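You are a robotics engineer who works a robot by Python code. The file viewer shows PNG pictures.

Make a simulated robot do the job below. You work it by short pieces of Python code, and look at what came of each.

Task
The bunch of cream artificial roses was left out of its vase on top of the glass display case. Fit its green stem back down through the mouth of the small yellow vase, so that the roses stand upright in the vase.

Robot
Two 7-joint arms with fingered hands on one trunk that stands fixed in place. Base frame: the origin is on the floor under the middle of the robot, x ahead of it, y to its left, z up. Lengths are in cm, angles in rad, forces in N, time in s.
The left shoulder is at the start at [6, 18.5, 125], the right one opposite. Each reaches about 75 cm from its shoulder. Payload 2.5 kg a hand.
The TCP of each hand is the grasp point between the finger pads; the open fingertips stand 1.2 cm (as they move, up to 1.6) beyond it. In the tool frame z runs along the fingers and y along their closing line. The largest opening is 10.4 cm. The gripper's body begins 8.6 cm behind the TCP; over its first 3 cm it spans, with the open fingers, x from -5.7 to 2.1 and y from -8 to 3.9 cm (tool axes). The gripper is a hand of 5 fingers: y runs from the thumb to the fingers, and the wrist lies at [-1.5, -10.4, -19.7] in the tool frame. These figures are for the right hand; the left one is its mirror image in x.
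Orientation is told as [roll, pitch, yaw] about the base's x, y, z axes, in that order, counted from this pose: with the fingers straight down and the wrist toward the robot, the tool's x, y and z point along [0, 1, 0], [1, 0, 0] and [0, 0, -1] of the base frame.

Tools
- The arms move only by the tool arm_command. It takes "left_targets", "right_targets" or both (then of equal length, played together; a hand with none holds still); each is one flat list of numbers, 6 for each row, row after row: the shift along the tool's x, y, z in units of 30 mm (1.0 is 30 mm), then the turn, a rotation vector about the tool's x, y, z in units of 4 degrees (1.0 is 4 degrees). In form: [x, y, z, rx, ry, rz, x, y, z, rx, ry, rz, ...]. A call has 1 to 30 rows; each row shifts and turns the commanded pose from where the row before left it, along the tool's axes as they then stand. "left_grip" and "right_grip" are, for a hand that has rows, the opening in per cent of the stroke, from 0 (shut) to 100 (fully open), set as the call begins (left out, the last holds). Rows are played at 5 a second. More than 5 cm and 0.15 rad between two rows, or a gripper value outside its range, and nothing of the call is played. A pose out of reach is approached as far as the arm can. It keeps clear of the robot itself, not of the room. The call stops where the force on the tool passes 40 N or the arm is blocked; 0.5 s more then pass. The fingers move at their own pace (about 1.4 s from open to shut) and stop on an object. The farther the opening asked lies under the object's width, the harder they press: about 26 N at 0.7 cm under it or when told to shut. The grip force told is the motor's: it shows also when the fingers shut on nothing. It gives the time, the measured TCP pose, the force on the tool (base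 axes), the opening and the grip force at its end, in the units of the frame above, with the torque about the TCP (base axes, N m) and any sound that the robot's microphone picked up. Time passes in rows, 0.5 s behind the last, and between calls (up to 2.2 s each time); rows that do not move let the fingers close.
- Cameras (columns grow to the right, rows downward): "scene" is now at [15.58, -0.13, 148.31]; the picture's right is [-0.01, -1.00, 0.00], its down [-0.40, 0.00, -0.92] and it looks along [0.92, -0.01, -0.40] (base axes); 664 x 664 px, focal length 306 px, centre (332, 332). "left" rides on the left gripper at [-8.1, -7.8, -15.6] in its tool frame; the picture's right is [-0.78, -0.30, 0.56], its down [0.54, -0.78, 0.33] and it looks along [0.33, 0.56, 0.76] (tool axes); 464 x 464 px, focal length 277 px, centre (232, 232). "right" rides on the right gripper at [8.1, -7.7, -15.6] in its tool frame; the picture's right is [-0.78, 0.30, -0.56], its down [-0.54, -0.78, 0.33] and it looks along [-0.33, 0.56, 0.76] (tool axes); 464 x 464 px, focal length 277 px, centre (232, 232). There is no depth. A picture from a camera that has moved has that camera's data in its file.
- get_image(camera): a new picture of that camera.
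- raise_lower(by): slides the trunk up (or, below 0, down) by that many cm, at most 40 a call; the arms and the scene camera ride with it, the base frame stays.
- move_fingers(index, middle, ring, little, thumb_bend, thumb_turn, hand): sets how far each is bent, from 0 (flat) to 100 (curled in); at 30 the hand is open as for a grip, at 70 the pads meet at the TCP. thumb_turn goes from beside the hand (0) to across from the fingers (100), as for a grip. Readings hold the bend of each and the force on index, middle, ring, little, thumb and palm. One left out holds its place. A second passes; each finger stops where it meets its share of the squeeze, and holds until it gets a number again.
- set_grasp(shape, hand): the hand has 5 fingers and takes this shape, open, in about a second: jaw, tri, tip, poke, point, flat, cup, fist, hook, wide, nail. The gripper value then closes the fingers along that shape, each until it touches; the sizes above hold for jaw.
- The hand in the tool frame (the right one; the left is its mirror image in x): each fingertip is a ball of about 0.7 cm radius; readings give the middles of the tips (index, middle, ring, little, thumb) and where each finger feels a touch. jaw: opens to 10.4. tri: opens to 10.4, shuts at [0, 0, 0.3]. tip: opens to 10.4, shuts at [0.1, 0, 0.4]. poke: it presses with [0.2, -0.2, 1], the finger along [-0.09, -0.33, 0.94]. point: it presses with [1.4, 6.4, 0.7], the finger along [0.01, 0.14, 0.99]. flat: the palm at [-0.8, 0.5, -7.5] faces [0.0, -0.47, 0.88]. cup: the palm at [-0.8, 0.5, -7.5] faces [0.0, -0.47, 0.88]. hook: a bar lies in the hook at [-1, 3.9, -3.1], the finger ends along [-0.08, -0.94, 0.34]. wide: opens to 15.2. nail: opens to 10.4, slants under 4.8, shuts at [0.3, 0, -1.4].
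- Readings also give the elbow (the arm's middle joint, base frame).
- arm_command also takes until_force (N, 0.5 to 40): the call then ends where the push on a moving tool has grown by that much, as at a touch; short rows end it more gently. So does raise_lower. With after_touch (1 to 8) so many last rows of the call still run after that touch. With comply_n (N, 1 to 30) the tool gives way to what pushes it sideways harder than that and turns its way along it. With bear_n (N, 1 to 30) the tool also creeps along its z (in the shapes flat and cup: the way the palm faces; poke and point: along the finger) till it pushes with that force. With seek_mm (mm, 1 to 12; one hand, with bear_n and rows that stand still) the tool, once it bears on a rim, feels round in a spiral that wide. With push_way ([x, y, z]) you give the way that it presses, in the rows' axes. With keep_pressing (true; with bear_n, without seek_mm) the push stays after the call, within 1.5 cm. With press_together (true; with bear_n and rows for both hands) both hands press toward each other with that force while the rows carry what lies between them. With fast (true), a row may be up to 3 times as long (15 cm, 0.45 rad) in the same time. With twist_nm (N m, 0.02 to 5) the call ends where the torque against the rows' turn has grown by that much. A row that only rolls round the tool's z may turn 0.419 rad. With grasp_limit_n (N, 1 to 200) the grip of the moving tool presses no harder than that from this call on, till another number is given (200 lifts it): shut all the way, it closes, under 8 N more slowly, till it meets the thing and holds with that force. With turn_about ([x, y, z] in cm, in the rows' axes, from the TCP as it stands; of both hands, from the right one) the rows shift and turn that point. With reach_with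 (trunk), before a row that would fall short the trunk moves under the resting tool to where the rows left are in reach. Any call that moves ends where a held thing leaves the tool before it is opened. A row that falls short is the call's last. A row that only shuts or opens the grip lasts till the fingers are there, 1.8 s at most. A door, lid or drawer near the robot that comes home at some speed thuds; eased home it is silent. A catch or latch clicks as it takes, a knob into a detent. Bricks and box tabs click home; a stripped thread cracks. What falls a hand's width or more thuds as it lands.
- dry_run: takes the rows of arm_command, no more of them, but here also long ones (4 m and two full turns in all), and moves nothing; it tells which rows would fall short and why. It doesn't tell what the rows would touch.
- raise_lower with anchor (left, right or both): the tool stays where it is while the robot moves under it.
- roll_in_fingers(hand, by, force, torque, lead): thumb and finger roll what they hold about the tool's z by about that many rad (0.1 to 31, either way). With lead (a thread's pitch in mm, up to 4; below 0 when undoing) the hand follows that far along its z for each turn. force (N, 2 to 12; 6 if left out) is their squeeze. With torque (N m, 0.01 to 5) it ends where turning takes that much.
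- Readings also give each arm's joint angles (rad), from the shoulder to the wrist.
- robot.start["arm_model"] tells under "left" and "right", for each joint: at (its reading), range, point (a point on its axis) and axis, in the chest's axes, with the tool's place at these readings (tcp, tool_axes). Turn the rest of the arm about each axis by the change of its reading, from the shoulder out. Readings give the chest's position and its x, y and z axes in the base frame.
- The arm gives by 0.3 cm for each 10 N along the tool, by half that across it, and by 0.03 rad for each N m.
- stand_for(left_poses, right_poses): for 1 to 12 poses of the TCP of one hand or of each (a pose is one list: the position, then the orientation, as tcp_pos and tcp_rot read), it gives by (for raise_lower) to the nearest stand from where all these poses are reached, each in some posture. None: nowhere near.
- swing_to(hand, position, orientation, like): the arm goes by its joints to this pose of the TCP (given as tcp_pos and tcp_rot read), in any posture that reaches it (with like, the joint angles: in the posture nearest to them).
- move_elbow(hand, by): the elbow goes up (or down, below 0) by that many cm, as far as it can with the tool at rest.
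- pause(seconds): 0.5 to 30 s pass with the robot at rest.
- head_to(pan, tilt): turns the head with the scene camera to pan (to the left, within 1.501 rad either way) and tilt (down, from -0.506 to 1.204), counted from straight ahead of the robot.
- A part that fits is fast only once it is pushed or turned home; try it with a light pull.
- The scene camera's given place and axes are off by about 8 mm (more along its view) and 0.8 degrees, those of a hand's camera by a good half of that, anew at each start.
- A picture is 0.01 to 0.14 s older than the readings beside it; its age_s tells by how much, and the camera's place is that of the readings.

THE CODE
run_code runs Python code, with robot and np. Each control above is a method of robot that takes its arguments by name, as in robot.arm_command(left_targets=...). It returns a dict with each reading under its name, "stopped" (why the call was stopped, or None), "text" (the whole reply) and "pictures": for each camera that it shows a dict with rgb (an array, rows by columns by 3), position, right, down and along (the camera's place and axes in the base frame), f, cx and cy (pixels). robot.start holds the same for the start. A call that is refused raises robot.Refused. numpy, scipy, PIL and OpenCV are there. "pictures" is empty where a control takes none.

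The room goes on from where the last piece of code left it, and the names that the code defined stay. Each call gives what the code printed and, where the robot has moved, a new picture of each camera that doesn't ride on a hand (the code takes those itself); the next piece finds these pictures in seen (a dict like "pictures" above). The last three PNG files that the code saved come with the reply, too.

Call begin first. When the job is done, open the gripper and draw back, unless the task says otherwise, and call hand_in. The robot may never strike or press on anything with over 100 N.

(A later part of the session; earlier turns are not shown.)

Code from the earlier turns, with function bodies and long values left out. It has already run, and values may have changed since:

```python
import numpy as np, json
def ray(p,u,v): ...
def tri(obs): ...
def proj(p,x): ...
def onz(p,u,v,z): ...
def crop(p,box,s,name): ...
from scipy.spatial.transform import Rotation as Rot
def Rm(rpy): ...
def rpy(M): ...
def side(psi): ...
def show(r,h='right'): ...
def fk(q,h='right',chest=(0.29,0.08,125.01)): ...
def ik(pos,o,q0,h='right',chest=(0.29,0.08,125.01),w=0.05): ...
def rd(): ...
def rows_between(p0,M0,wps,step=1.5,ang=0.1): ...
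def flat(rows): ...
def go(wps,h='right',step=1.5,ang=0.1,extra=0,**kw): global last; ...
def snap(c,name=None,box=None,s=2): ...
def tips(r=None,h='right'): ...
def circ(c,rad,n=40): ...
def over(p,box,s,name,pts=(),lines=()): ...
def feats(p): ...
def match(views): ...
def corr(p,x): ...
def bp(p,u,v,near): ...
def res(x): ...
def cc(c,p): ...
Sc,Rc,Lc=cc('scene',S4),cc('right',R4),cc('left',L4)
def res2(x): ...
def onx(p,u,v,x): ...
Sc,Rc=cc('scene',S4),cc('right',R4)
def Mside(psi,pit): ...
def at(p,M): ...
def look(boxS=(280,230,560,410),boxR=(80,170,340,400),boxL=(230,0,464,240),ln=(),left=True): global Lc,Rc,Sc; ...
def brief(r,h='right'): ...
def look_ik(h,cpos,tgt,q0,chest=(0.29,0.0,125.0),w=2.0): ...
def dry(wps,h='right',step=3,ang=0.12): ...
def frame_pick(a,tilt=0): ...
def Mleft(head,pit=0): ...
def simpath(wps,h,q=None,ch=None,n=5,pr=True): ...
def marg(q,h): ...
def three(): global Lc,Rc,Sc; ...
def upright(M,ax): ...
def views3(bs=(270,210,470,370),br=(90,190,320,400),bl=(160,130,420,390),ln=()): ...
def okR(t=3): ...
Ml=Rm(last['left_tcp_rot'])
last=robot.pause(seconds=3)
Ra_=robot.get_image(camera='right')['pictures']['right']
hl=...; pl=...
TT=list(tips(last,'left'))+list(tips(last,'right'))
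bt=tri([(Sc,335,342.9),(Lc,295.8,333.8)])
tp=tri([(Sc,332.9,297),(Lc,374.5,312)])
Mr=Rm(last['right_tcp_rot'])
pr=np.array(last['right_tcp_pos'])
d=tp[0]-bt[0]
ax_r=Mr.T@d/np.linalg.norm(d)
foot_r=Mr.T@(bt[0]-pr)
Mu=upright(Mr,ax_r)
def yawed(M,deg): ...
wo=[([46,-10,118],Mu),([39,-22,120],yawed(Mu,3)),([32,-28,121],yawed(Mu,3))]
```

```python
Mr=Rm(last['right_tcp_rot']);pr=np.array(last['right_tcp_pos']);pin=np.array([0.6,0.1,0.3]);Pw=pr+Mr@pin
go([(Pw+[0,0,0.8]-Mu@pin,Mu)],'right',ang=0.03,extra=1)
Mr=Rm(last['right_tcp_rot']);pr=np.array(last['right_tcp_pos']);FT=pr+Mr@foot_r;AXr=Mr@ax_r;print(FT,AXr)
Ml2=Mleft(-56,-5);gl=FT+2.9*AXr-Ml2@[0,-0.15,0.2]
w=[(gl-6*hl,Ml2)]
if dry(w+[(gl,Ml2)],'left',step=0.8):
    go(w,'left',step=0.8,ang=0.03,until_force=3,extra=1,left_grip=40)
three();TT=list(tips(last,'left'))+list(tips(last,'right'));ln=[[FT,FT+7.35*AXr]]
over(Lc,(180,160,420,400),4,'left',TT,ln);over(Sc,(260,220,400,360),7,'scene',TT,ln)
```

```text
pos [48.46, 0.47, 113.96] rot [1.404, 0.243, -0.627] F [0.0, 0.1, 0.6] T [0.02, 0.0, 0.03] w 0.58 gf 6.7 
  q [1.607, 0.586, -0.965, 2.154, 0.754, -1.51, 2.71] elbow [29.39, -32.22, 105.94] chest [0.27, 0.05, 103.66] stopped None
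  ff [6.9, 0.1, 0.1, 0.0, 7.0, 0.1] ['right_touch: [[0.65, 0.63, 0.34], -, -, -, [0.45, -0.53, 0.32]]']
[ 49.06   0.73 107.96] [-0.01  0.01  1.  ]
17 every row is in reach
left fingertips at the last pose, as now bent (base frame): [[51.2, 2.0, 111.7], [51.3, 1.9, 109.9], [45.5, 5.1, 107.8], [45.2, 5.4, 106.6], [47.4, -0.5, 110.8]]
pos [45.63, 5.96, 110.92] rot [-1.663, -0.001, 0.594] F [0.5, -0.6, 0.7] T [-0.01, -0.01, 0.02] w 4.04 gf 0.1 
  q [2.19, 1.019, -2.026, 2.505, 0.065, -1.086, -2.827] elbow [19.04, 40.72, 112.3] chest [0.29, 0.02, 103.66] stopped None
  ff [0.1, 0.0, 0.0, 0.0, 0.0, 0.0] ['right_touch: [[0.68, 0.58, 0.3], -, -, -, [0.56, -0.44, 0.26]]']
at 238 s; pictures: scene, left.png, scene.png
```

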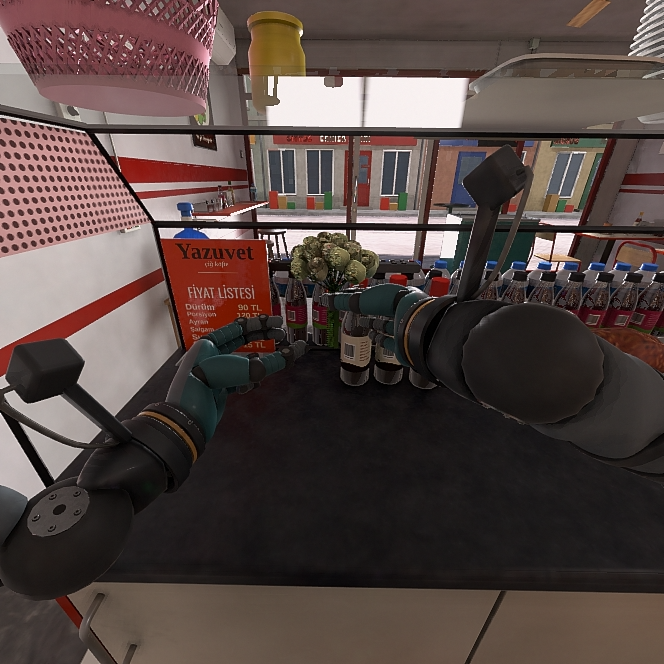

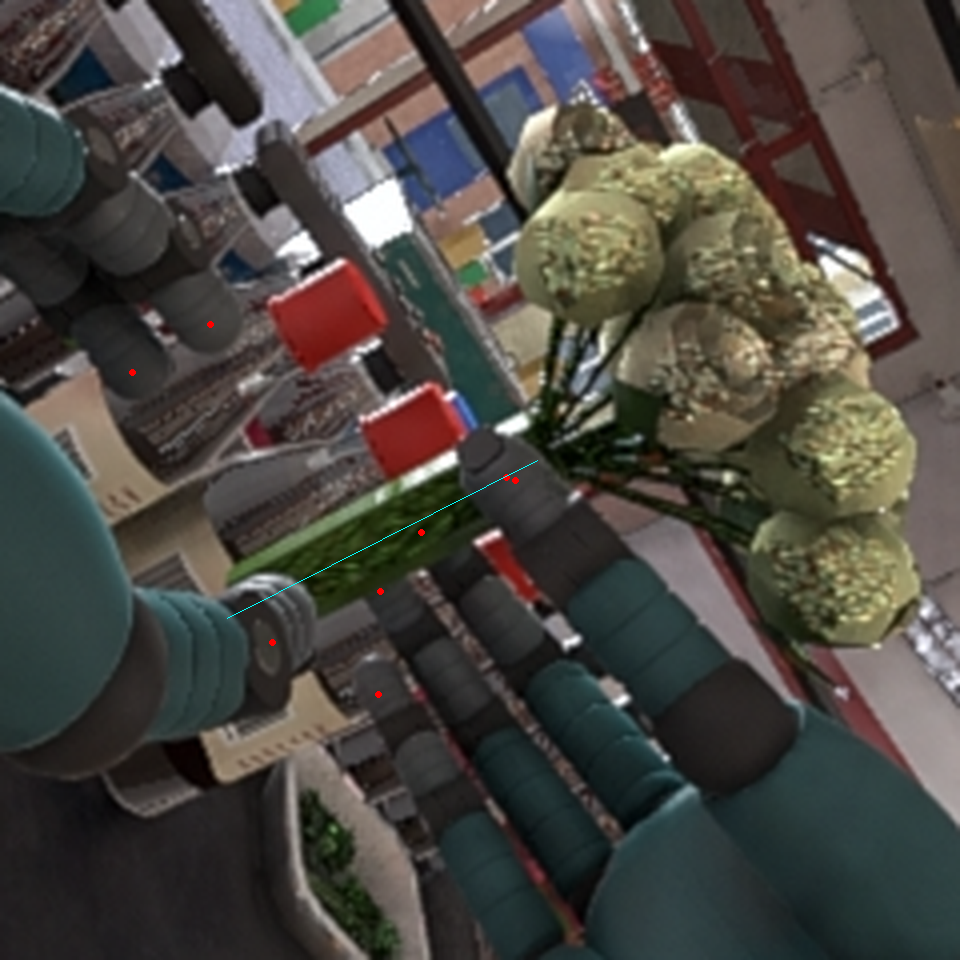

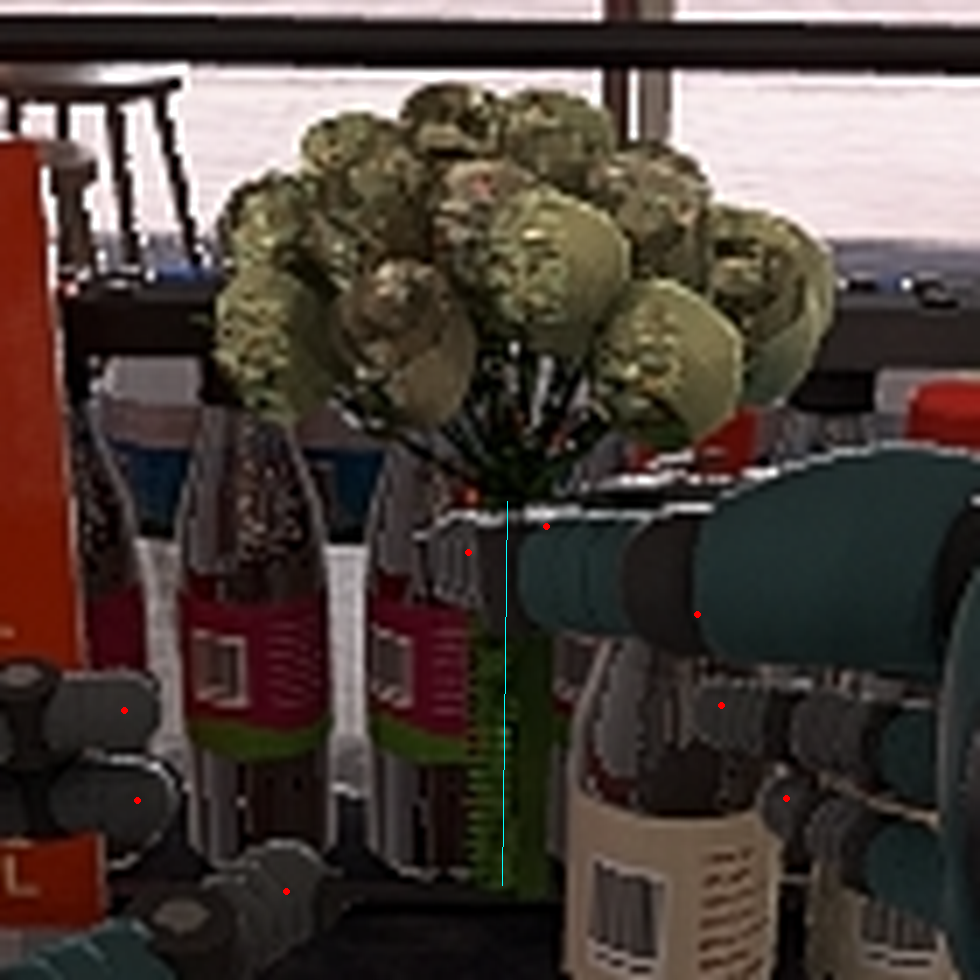

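```python
go([(gl+[0,-0.1,0],Ml2)],'left',step=0.5,until_force=3,extra=2)
if last['stopped'] is None:
    last=robot.arm_command(left_targets=[0]*6*10,left_grip=0,grasp_limit_n=5);brief(last,'left');print(last['left_fingertips'],last['right_finger forces'])
    last=robot.arm_command(left_targets=[0]*6*5,grasp_limit_n=9);brief(last,'left');print(last['left_fingertips'],last['right_finger forces'],last['left_mean force'])
three();TT=list(tips(last,'left'))+list(tips(last,'right'))
over(Lc,(180,130,420,370),4,'left',TT);over(Sc,(260,220,400,360),7,'scene',TT)
```

```text
pos [49.18, 0.87, 110.72] rot [-1.654, 0.005, 0.593] F [0.2, 0.2, 0.9] T [-0.01, 0.0, -0.04] w 4.04 gf 0.0 
  q [2.145, 0.745, -1.998, 2.318, 0.091, -1.154, -2.742] elbow [24.16, 35.5, 114.27] chest [0.47, -0.03, 103.48] stopped None
  ff [0.0, 0.0, 0.0, 0.0, 0.0, 0.0] ['right_touch: [[0.7, 0.6, 0.29], -, -, -, [0.4, -0.56, 0.28]]']
pos [49.17, 0.86, 110.7] rot [-1.654, 0.005, 0.593] F [0.0, -0.4, 0.3] T [-0.03, -0.02, 0.0] w 0.68 gf 4.9 
  q [2.145, 0.745, -1.998, 2.318, 0.091, -1.152, -2.742] elbow [24.16, 35.5, 114.27] chest [0.47, -0.03, 103.48] stopped None
  ff [2.9, 1.8, 0.1, 0.1, 5.2, 0.0] ['left_touch: [[-0.87, 0.16, 0.13], [0.98, 0.25, 0.08], -, -, [0.02, -1.05, 0.21]]', 'right_touch: [[0.56, 0.61, 0.17], -, -, -, [0.49, -0.52, 0.37]]']
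[[-0.91, 0.58, 0.45], [0.88, 0.7, 0.25], [2.45, -0.51, -6.39], [3.74, -0.68, -6.89], [-0.03, -1.64, 0.2]] [6.7, 0.0, 0.0, 0.1, 6.9, 0.0]
pos [49.18, 0.86, 110.7] rot [-1.658, 0.007, 0.594] F [0.8, -0.3, -0.5] T [-0.03, 0.01, -0.04] w 0.48 gf 8.6 
  q [2.145, 0.745, -1.998, 2.318, 0.091, -1.152, -2.74] elbow [24.16, 35.5, 114.27] chest [0.47, -0.03, 103.48] stopped None
  ff [5.0, 3.0, 0.1, 0.0, 8.3, 0.1] ['left_touch: [[-0.87, 0.07, 0.15], [0.98, 0.07, 0.09], -, -, [-0.01, -1.1, 0.28]]', 'right_touch: [[0.65, 0.62, 0.14], -, -, -, [0.51, -0.59, 0.38]]']
[[-0.9, 0.57, 0.39], [0.85, 0.67, 0.43], [2.46, -0.5, -6.57], [3.67, -0.61, -6.94], [-0.04, -1.53, 0.26]] [6.7, 0.0, 0.0, 0.1, 7.1, 0.0] [0.28, 0.06, 0.03]
at 246 s; pictures: scene, left.png, scene.png
```

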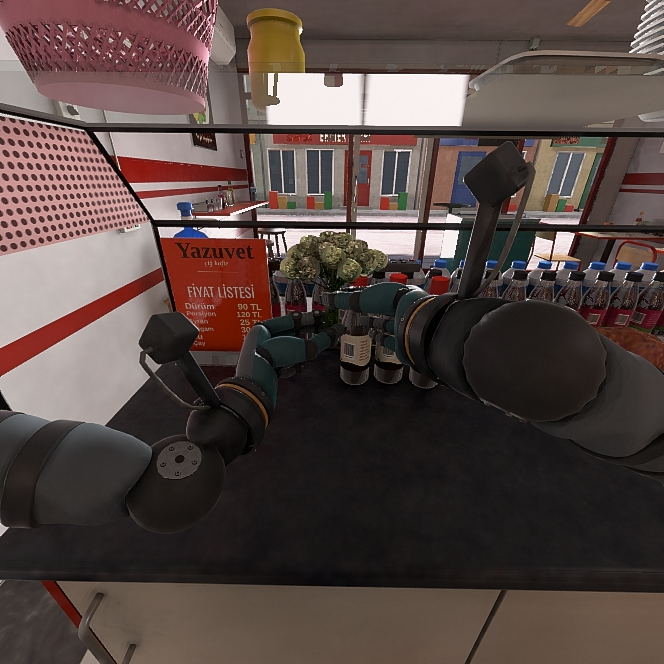

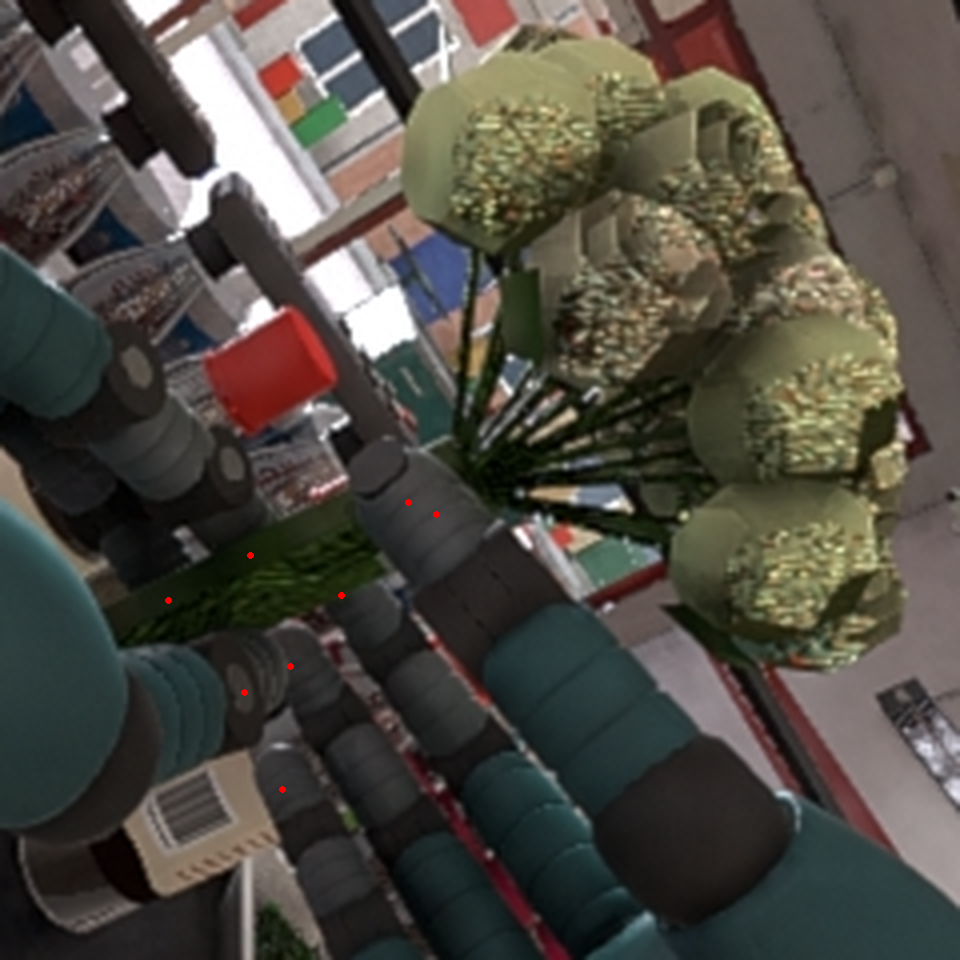

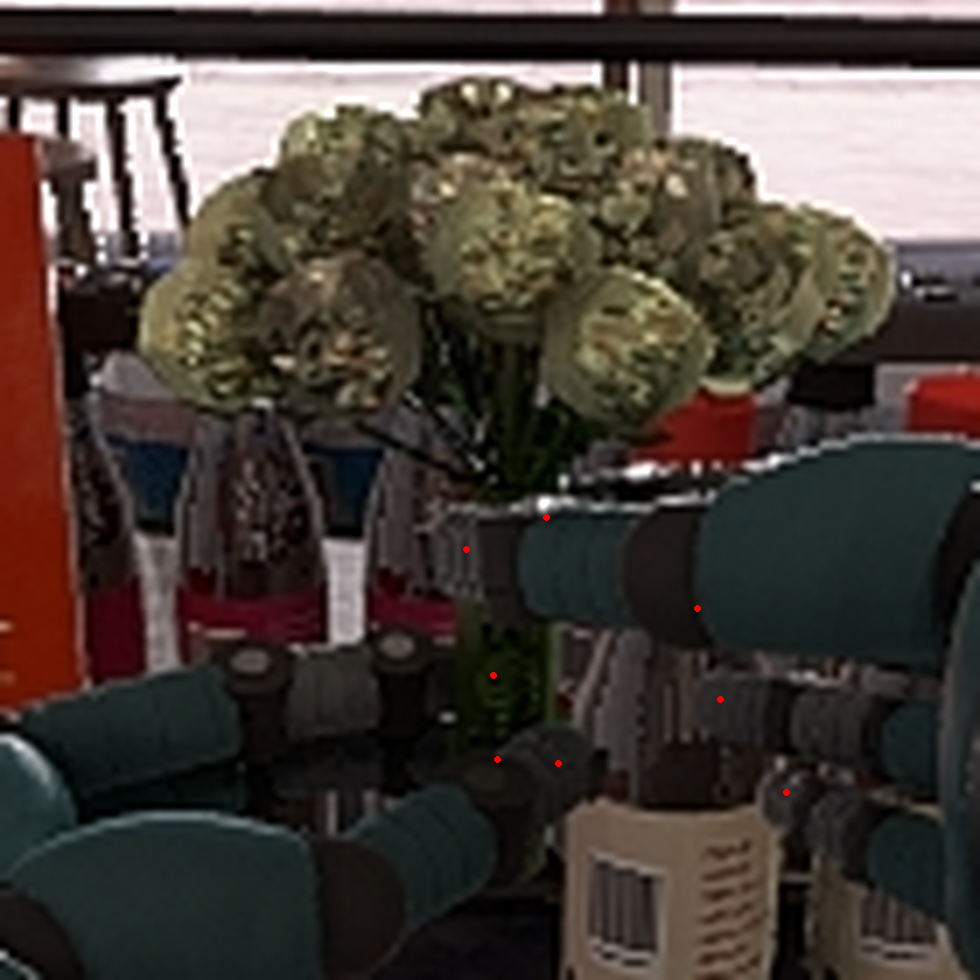

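```python
tr=tips(last,'right');Pw=0.5*(tr[0]+tr[4]);print(Pw)
last=robot.move_fingers(hand='right',index=58,thumb_bend=58,thumb_turn=94);print(last['left_finger forces'],last['right_finger forces'])
Mg=Mside(55,1);pin=np.array([0.65,-0.03,0.29])
go([(Pw-Mg@pin,Mg)],'right',ang=0.03,until_force=3,extra=2)
last=robot.move_fingers(hand='right',index=62,thumb_bend=62,thumb_turn=94);print(last['right_fingertips'][0],last['right_fingertips'][4],last['right_finger forces'],last['left_finger forces'])
print('pinch now',np.array(last['right_tcp_pos'])+Rm(last['right_tcp_rot'])@pin)
three();TT=list(tips(last,'left'))+list(tips(last,'right'));over(Lc,(200,190,360,330),7,'left',TT);over(Rc,(140,220,300,380),6,'right',TT);over(Sc,(270,230,400,360),7,'scene',TT)
```

```text
[ 48.87   0.73 114.64]
[5.1, 3.2, 0.0, 0.0, 8.2, 0.0] [0.0, 0.0, 0.0, 0.0, 0.0, 0.0]
pos [48.71, 0.48, 113.8] rot [1.553, 0.003, -0.605] F [0.1, 0.2, 0.1] T [0.01, 0.03, -0.02] w 5.08 gf 0.1 
  q [1.445, 0.62, -1.005, 2.269, 0.354, -1.382, 2.683] elbow [28.85, -32.82, 101.86] chest [0.35, 0.01, 103.39] stopped None
  ff [0.1, 0.0, 0.0, 0.0, 0.0, 0.0] ['left_touch: [[-0.88, -0.13, 0.26], [0.92, 0.08, 0.2], -, -, [-0.08, -0.98, 0.24]]']
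[0.56, 1.71, 0.37] [0.8, -1.98, 0.32] [0.0, 0.0, 0.0, 0.1, 0.1, 0.1] [4.9, 3.1, 0.0, 0.0, 8.2, 0.0]
pinch now [ 48.86   0.73 114.45]
at 252 s; pictures: scene, left.png, right.png, scene.png
```

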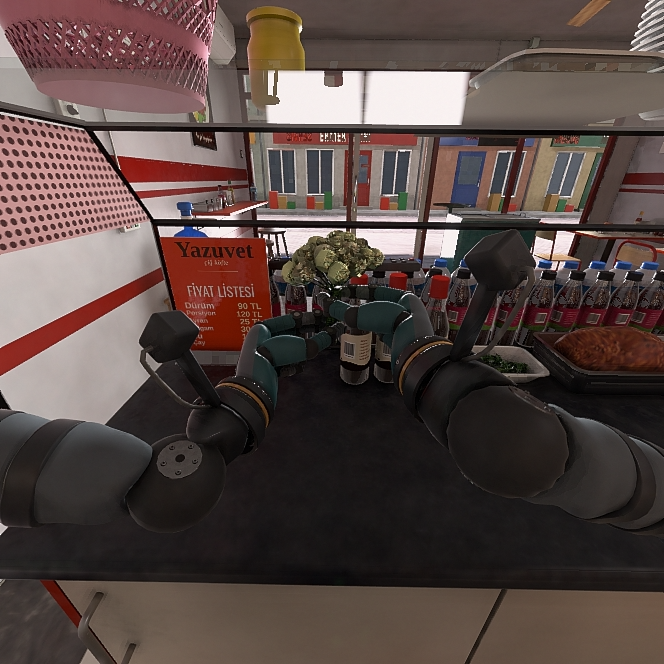

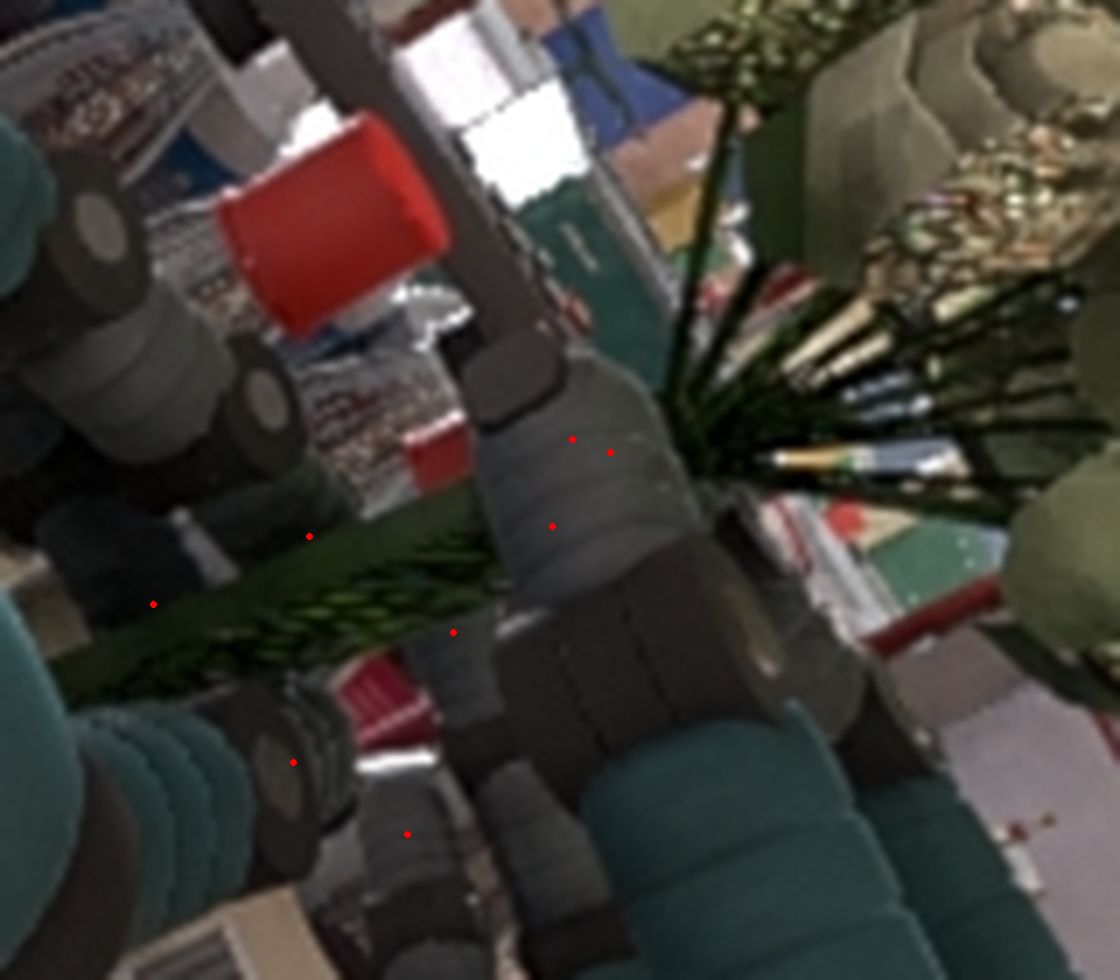

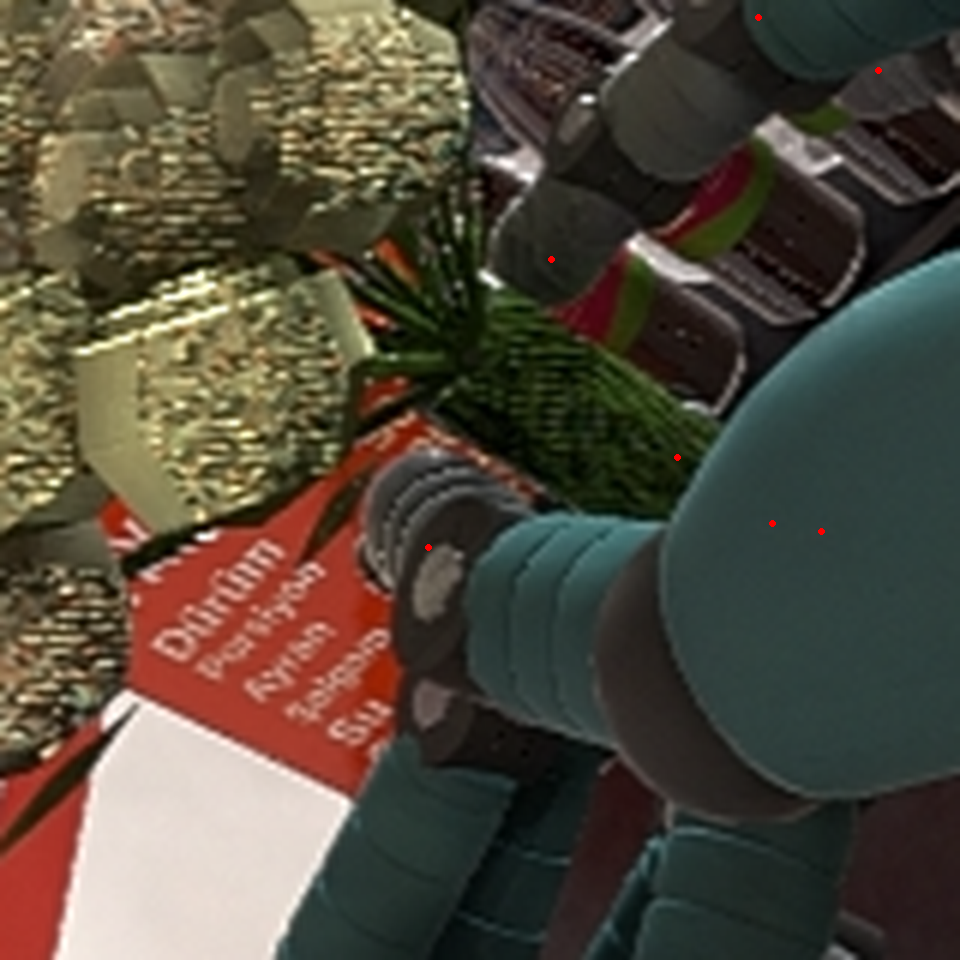

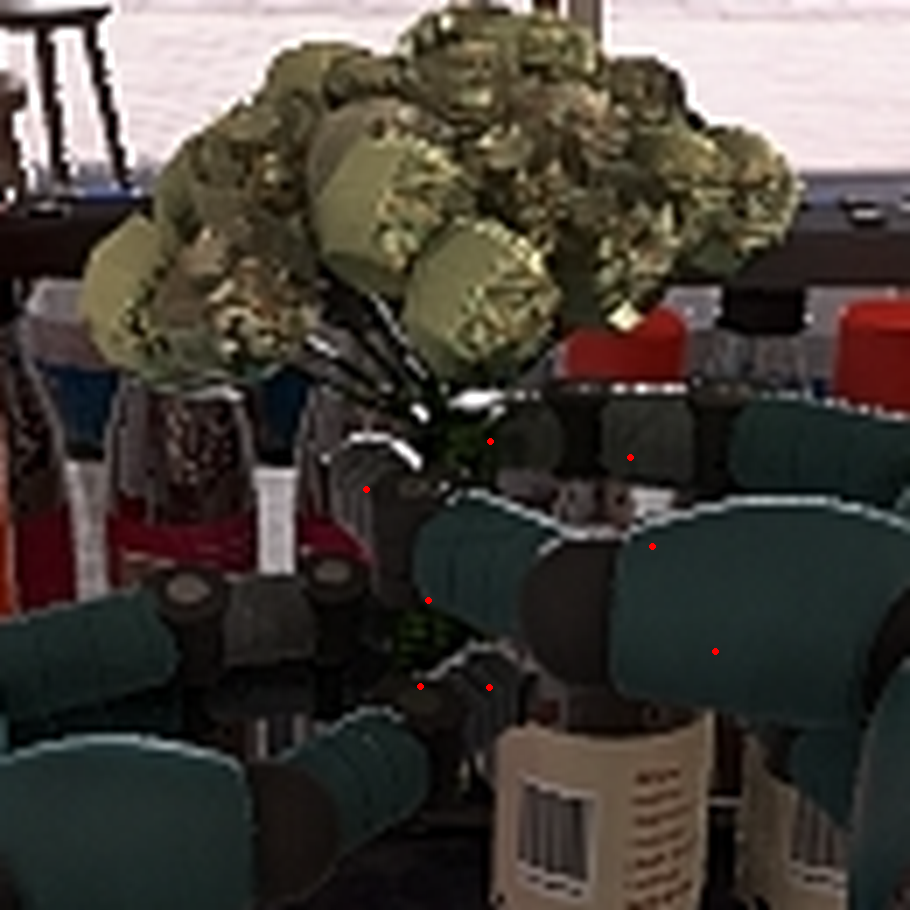

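```python
last=robot.arm_command(right_targets=[0,0,-0.08/3,0,0,0]*2+[0]*6*2)
last=robot.move_fingers(hand='right',index=75,thumb_bend=69,thumb_turn=94)
last=robot.pause(seconds=1.0);brief(last);print(last['right_fingertips'][0],last['right_fingertips'][4],last['right_mean force'],last['left_finger forces'])
if okR(4):
    last=robot.arm_command(left_targets=[0]*6*4,grasp_limit_n=3);print(last['left_finger forces'],last['right_finger forces'],last['right_fingertips'][0],last['right_fingertips'][4])
if okR(4):
    last=robot.arm_command(left_targets=[0]*6*8,left_grip=32);brief(last);print(last['left_finger forces'],last['right_fingertips'][0],last['right_fingertips'][4])
three();TT=list(tips(last,'left'))+list(tips(last,'right'));over(Lc,(180,130,420,370),4,'left',TT);over(Rc,(100,180,320,400),5,'right',TT);over(Sc,(260,220,400,360),7,'scene',TT)
```

```text
pos [48.55, 0.33, 113.88] rot [1.555, 0.003, -0.604] F [0.6, 0.5, 0.4] T [-0.03, -0.03, 0.03] w 0.69 gf 7.8 
  q [1.445, 0.625, -1.002, 2.272, 0.36, -1.382, 2.681] elbow [29.13, -33.1, 101.55] chest [0.35, 0.01, 103.38] stopped None
  ff [7.9, 0.0, 0.0, 0.0, 7.5, 0.0] ['left_touch: [[-0.76, 0.04, 0.18], [0.9, 0.12, 0.05], -, -, [0.05, -1.03, 0.26]]', 'right_touch: [[0.57, 0.83, 0.05], -, -, -, [0.9, -0.43, 0.43]]']
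[0.57, 1.22, 0.3] [0.95, -0.93, 0.28] [0.58, 0.09, -0.26] [5.0, 3.1, 0.0, 0.1, 8.5, 0.0]
[2.9, 0.8, 0.0, 0.1, 3.6, 0.1] [7.7, 0.0, 0.0, 0.0, 7.6, 0.0] [0.57, 1.27, 0.24] [0.95, -0.93, 0.28]
pos [48.54, 0.31, 113.89] rot [1.553, 0.004, -0.607] F [-0.1, -0.3, 0.5] T [-0.01, -0.02, 0.01] w 0.54 gf 7.3 
  q [1.445, 0.625, -1.002, 2.274, 0.36, -1.384, 2.683] elbow [29.13, -33.1, 101.55] chest [0.35, 0.01, 103.38] stopped None
  ff [7.5, 0.0, 0.0, 0.0, 7.4, 0.0] ['right_touch: [[0.65, 0.56, 0.17], -, -, -, [1.02, -0.35, 0.26]]']
[0.0, 0.1, 0.1, 0.0, 0.0, 0.1] [0.57, 1.05, 0.21] [1.18, -0.88, 0.3]
at 259 s; pictures: scene, left.png, right.png, scene.png
```

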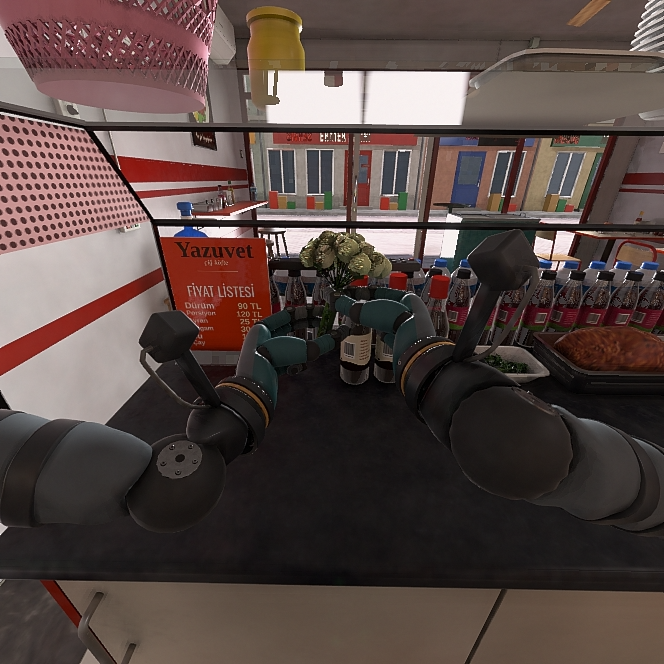

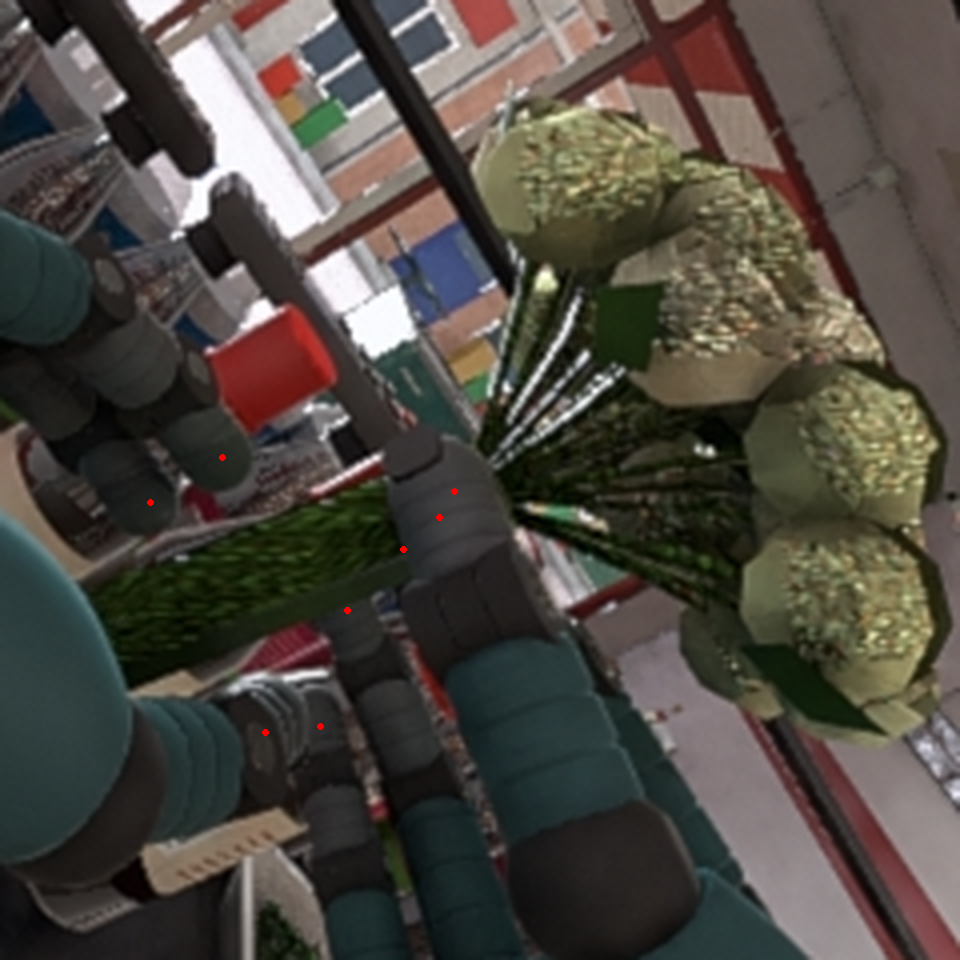

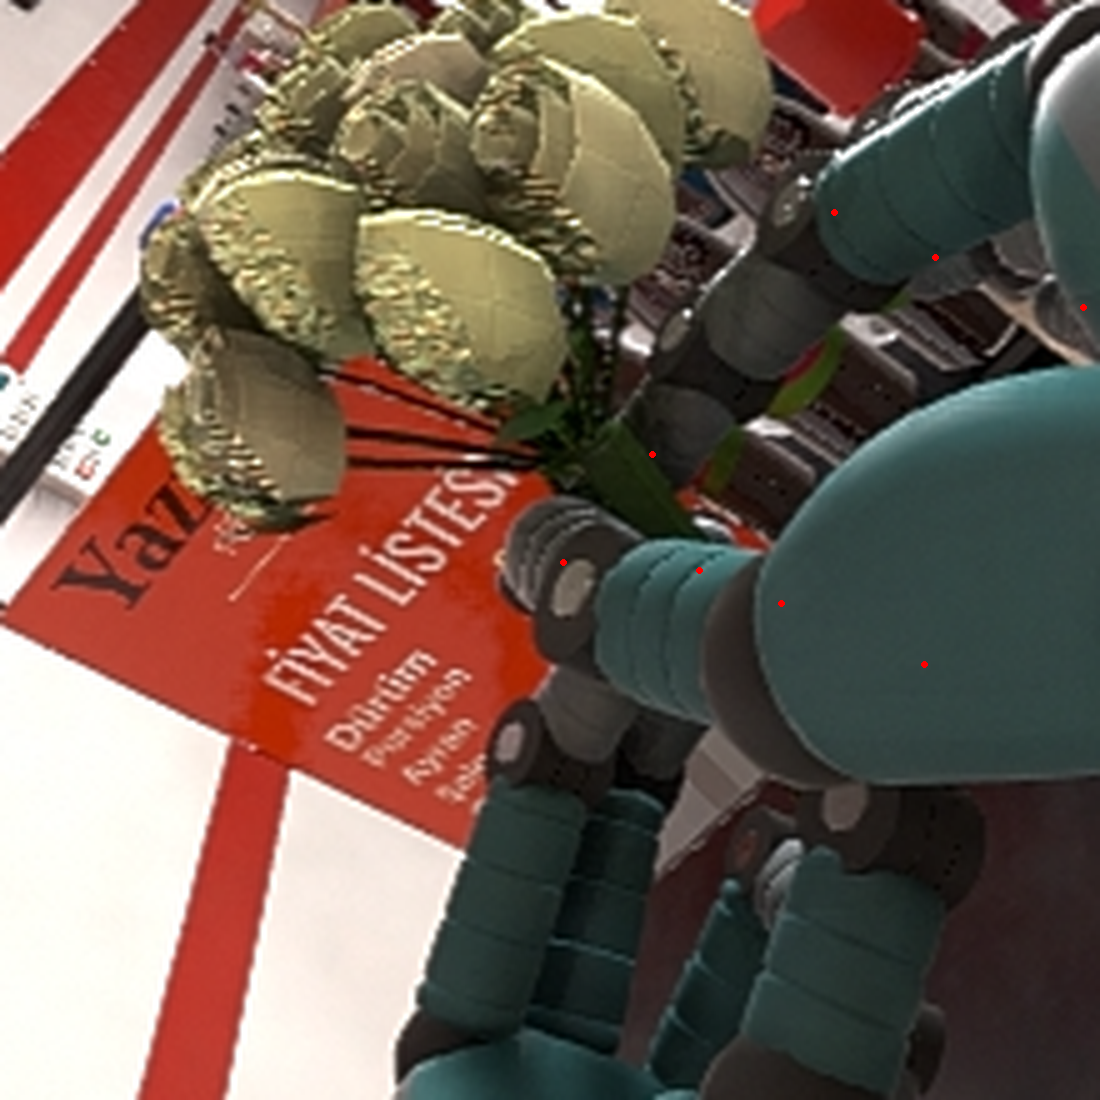

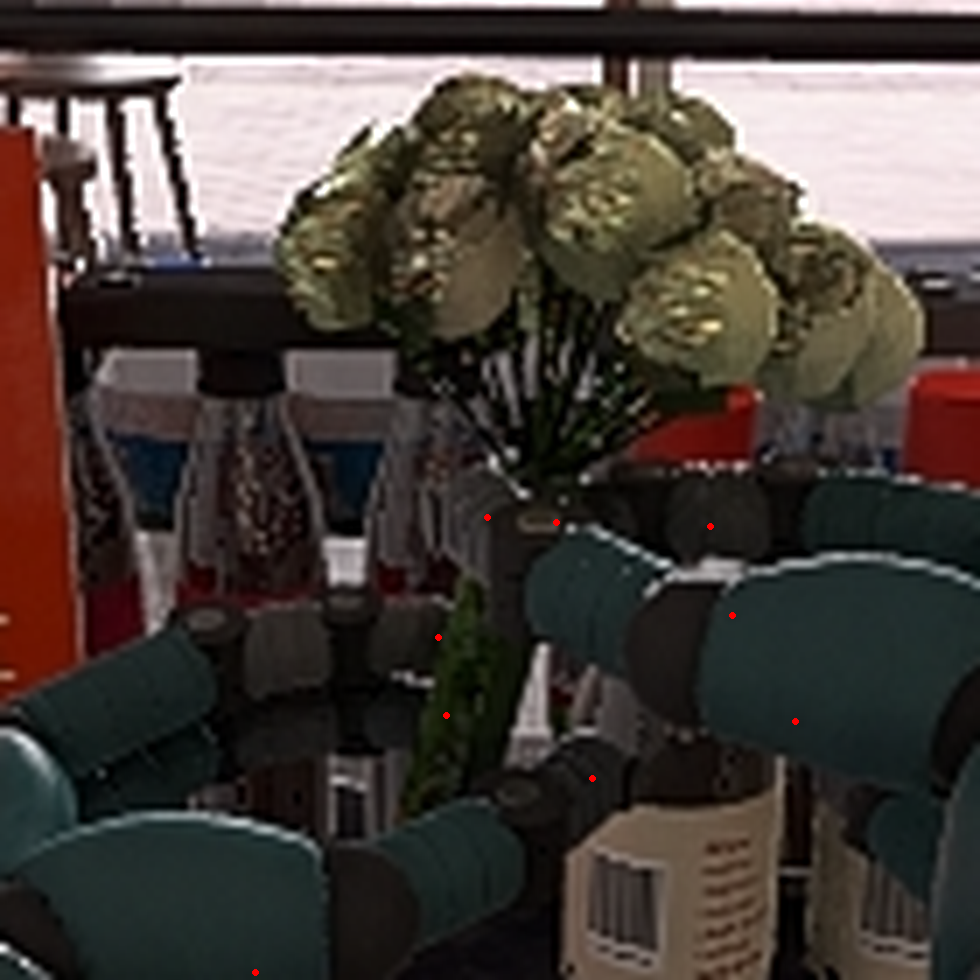

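```python
def tipinfo():
    t=last['right_fingertips'];print(t[0],t[4],'dx %.2f'%(t[4][0]-t[0][0]),last['right_finger forces'],last.get('right_touch'),last['left_finger forces'],last.get('heard'))
for tt in (94.5,95.0,95.4):
    last=robot.move_fingers(hand='right',thumb_turn=tt);print(tt,end=' ');tipinfo()
    t=last['right_fingertips']
    if t[4][0]-t[0][0]<0.2 or not okR(4): break
three();TT=list(tips(last,'left'))+list(tips(last,'right'));over(Lc,(180,130,420,370),4,'left',TT);over(Rc,(100,180,320,400),5,'right',TT);over(Sc,(260,220,400,360),7,'scene',TT)
```

```text
94.5 [0.57, 1.05, 0.21] [0.77, -1.04, 0.42] dx 0.20 [8.7, 0.0, 0.1, 0.1, 8.7, 0.1] [[0.57, 0.56, 0.13], None, None, None, [0.78, -0.46, 0.3]] [0.0, 0.0, 0.0, 0.0, 0.1, 0.0] None
95.0 [0.57, 1.05, 0.21] [0.96, -0.88, 0.42] dx 0.39 [8.6, 0.1, 0.0, 0.0, 8.5, 0.0] [[0.65, 0.63, 0.24], None, None, None, [0.79, -0.42, 0.21]] [0.0, 0.0, 0.0, 0.0, 0.1, 0.0] None
95.4 [0.57, 1.05, 0.21] [0.68, -1.02, 0.35] dx 0.11 [8.5, 0.1, 0.0, 0.1, 8.4, 0.1] [[0.64, 0.57, 0.17], None, None, None, [0.73, -0.4, 0.31]] [0.1, 0.0, 0.0, 0.1, 0.0, 0.0] None
at 261 s; pictures: scene, left.png, right.png, scene.png
```

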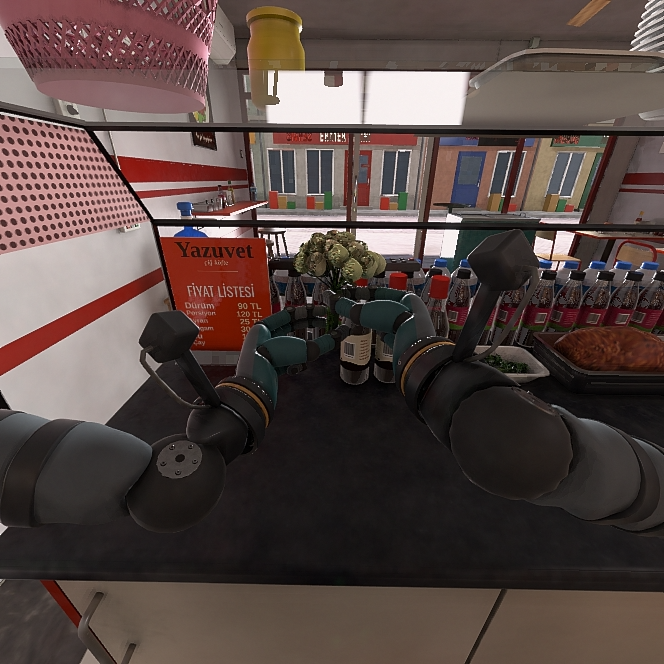

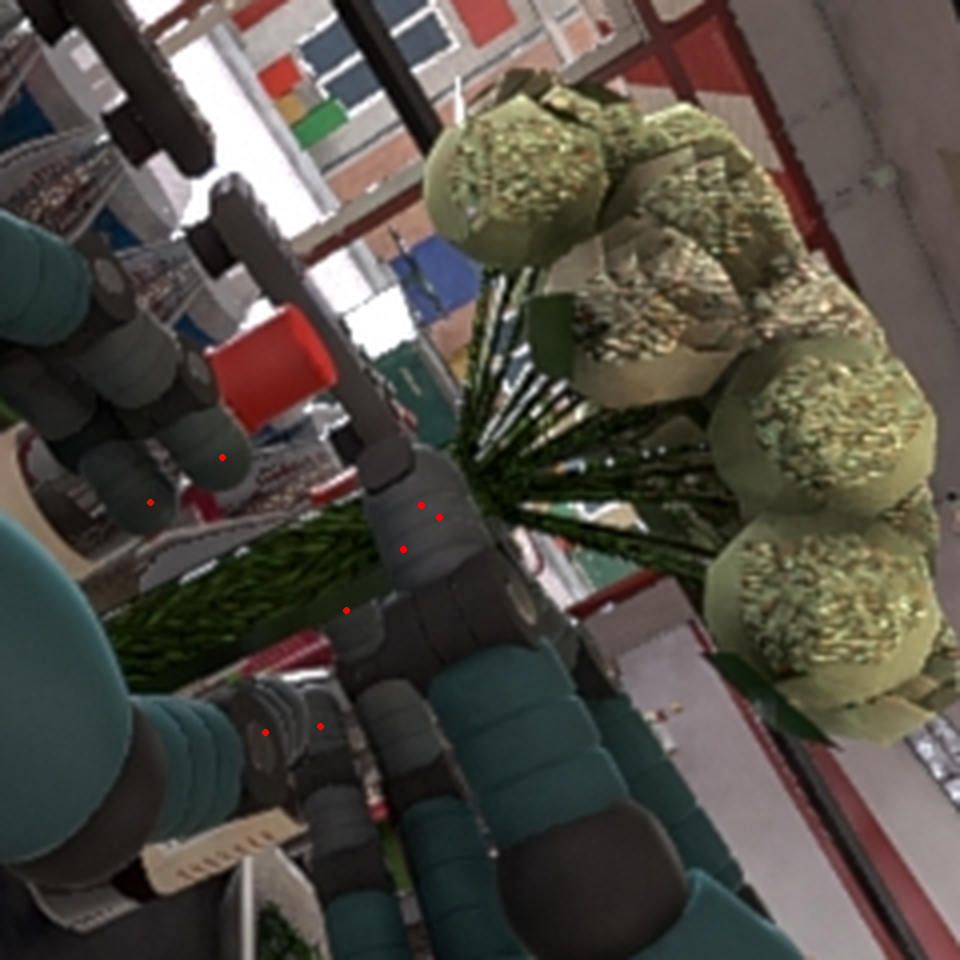

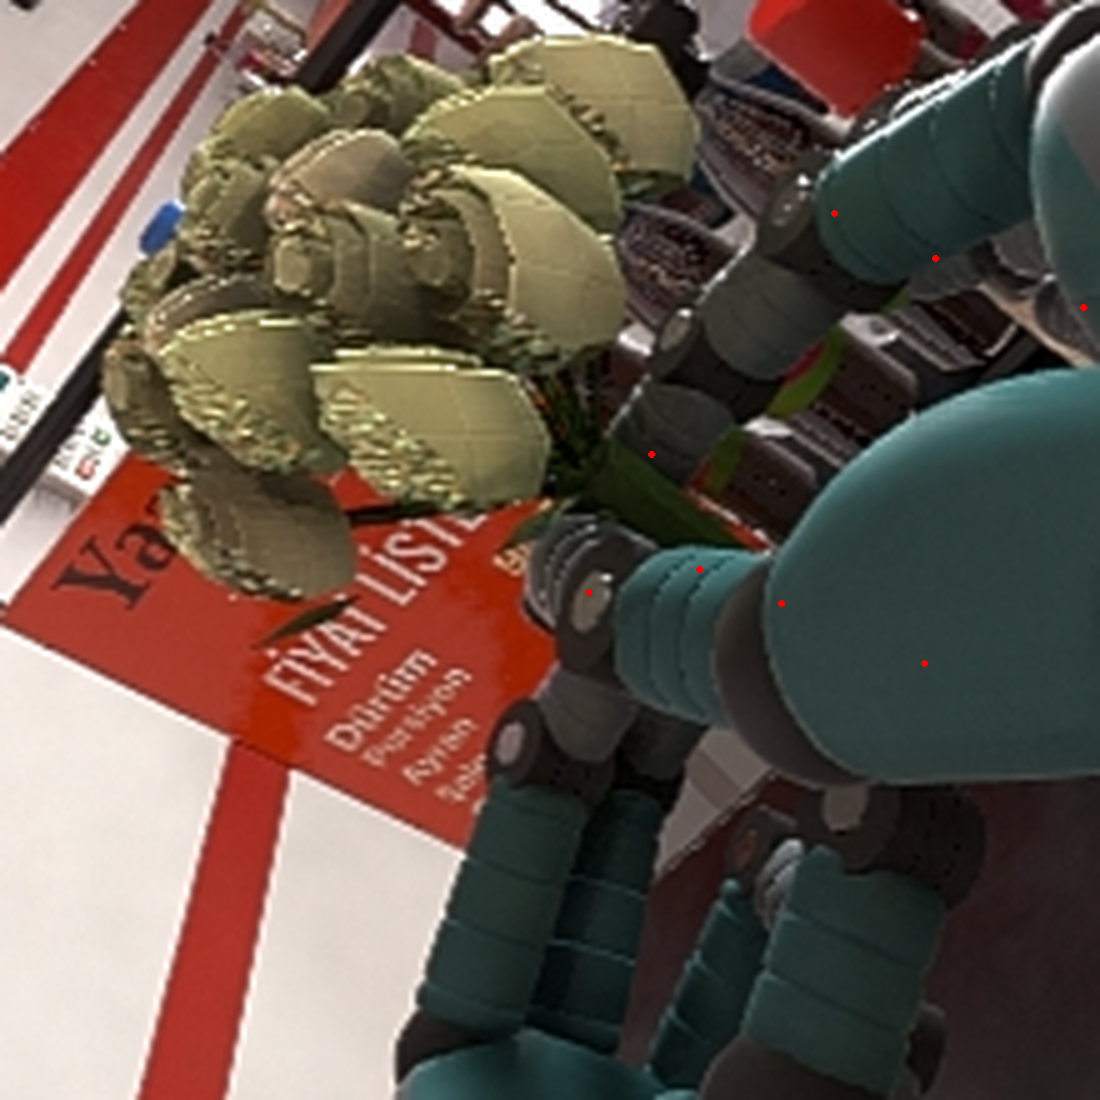

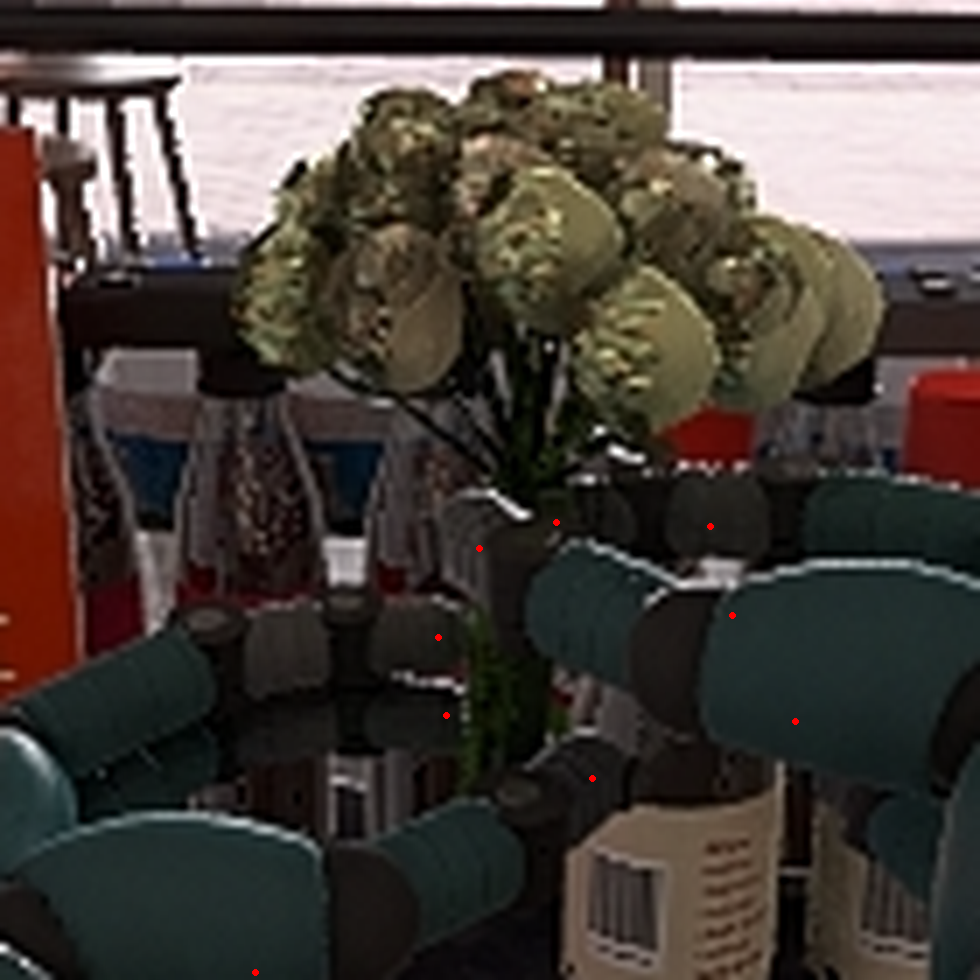

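```python
pl=np.array(last['left_tcp_pos']);Ml=Rm(last['left_tcp_rot'])
last=robot.arm_command(left_targets=[0]*6*3,left_grip=42)
w=[(pl-4*hl+[0,0,-1.5],Ml),(np.array([46,12,107]),Mleft(-56,-10))]
if dry(w,'left',step=0.8): go(w,'left',step=0.8,until_force=3,extra=1)
tipinfo()
three();TT=list(tips(last,'left'))+list(tips(last,'right'));over(Lc,(240,220,440,400),5,'left',TT);over(Rc,(100,180,320,400),5,'right',TT);over(Sc,(260,220,400,360),7,'scene',TT)
```

```text
17 every row is in reach
left fingertips at the last pose, as now bent (base frame): [[48.4, 13.5, 108.0], [48.6, 13.2, 106.3], [42.5, 15.8, 103.6], [42.2, 16.2, 102.3], [43.6, 10.1, 107.1]]
pos [45.86, 12.02, 107.05] rot [-1.748, -0.004, 0.595] F [0.1, 0.3, -0.1] T [0.02, 0.0, 0.0] w 4.25 gf 0.1 
  q [2.032, 1.309, -2.133, 2.496, -0.351, -0.885, -2.704] elbow [14.15, 44.07, 106.15] chest [0.35, -0.0, 103.44] stopped None
  ff [0.0, 0.0, 0.1, 0.0, 0.1, 0.0] ['right_touch: [[0.58, 0.57, 0.22], -, -, -, [0.72, -0.41, 0.31]]']
[0.57, 1.05, 0.21] [0.68, -1.02, 0.35] dx 0.11 [8.3, 0.0, 0.0, 0.0, 8.4, 0.0] [[0.58, 0.57, 0.22], None, None, None, [0.72, -0.41, 0.31]] [0.0, 0.0, 0.1, 0.0, 0.1, 0.0] None
at 268 s; pictures: scene, left.png, right.png, scene.png
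```

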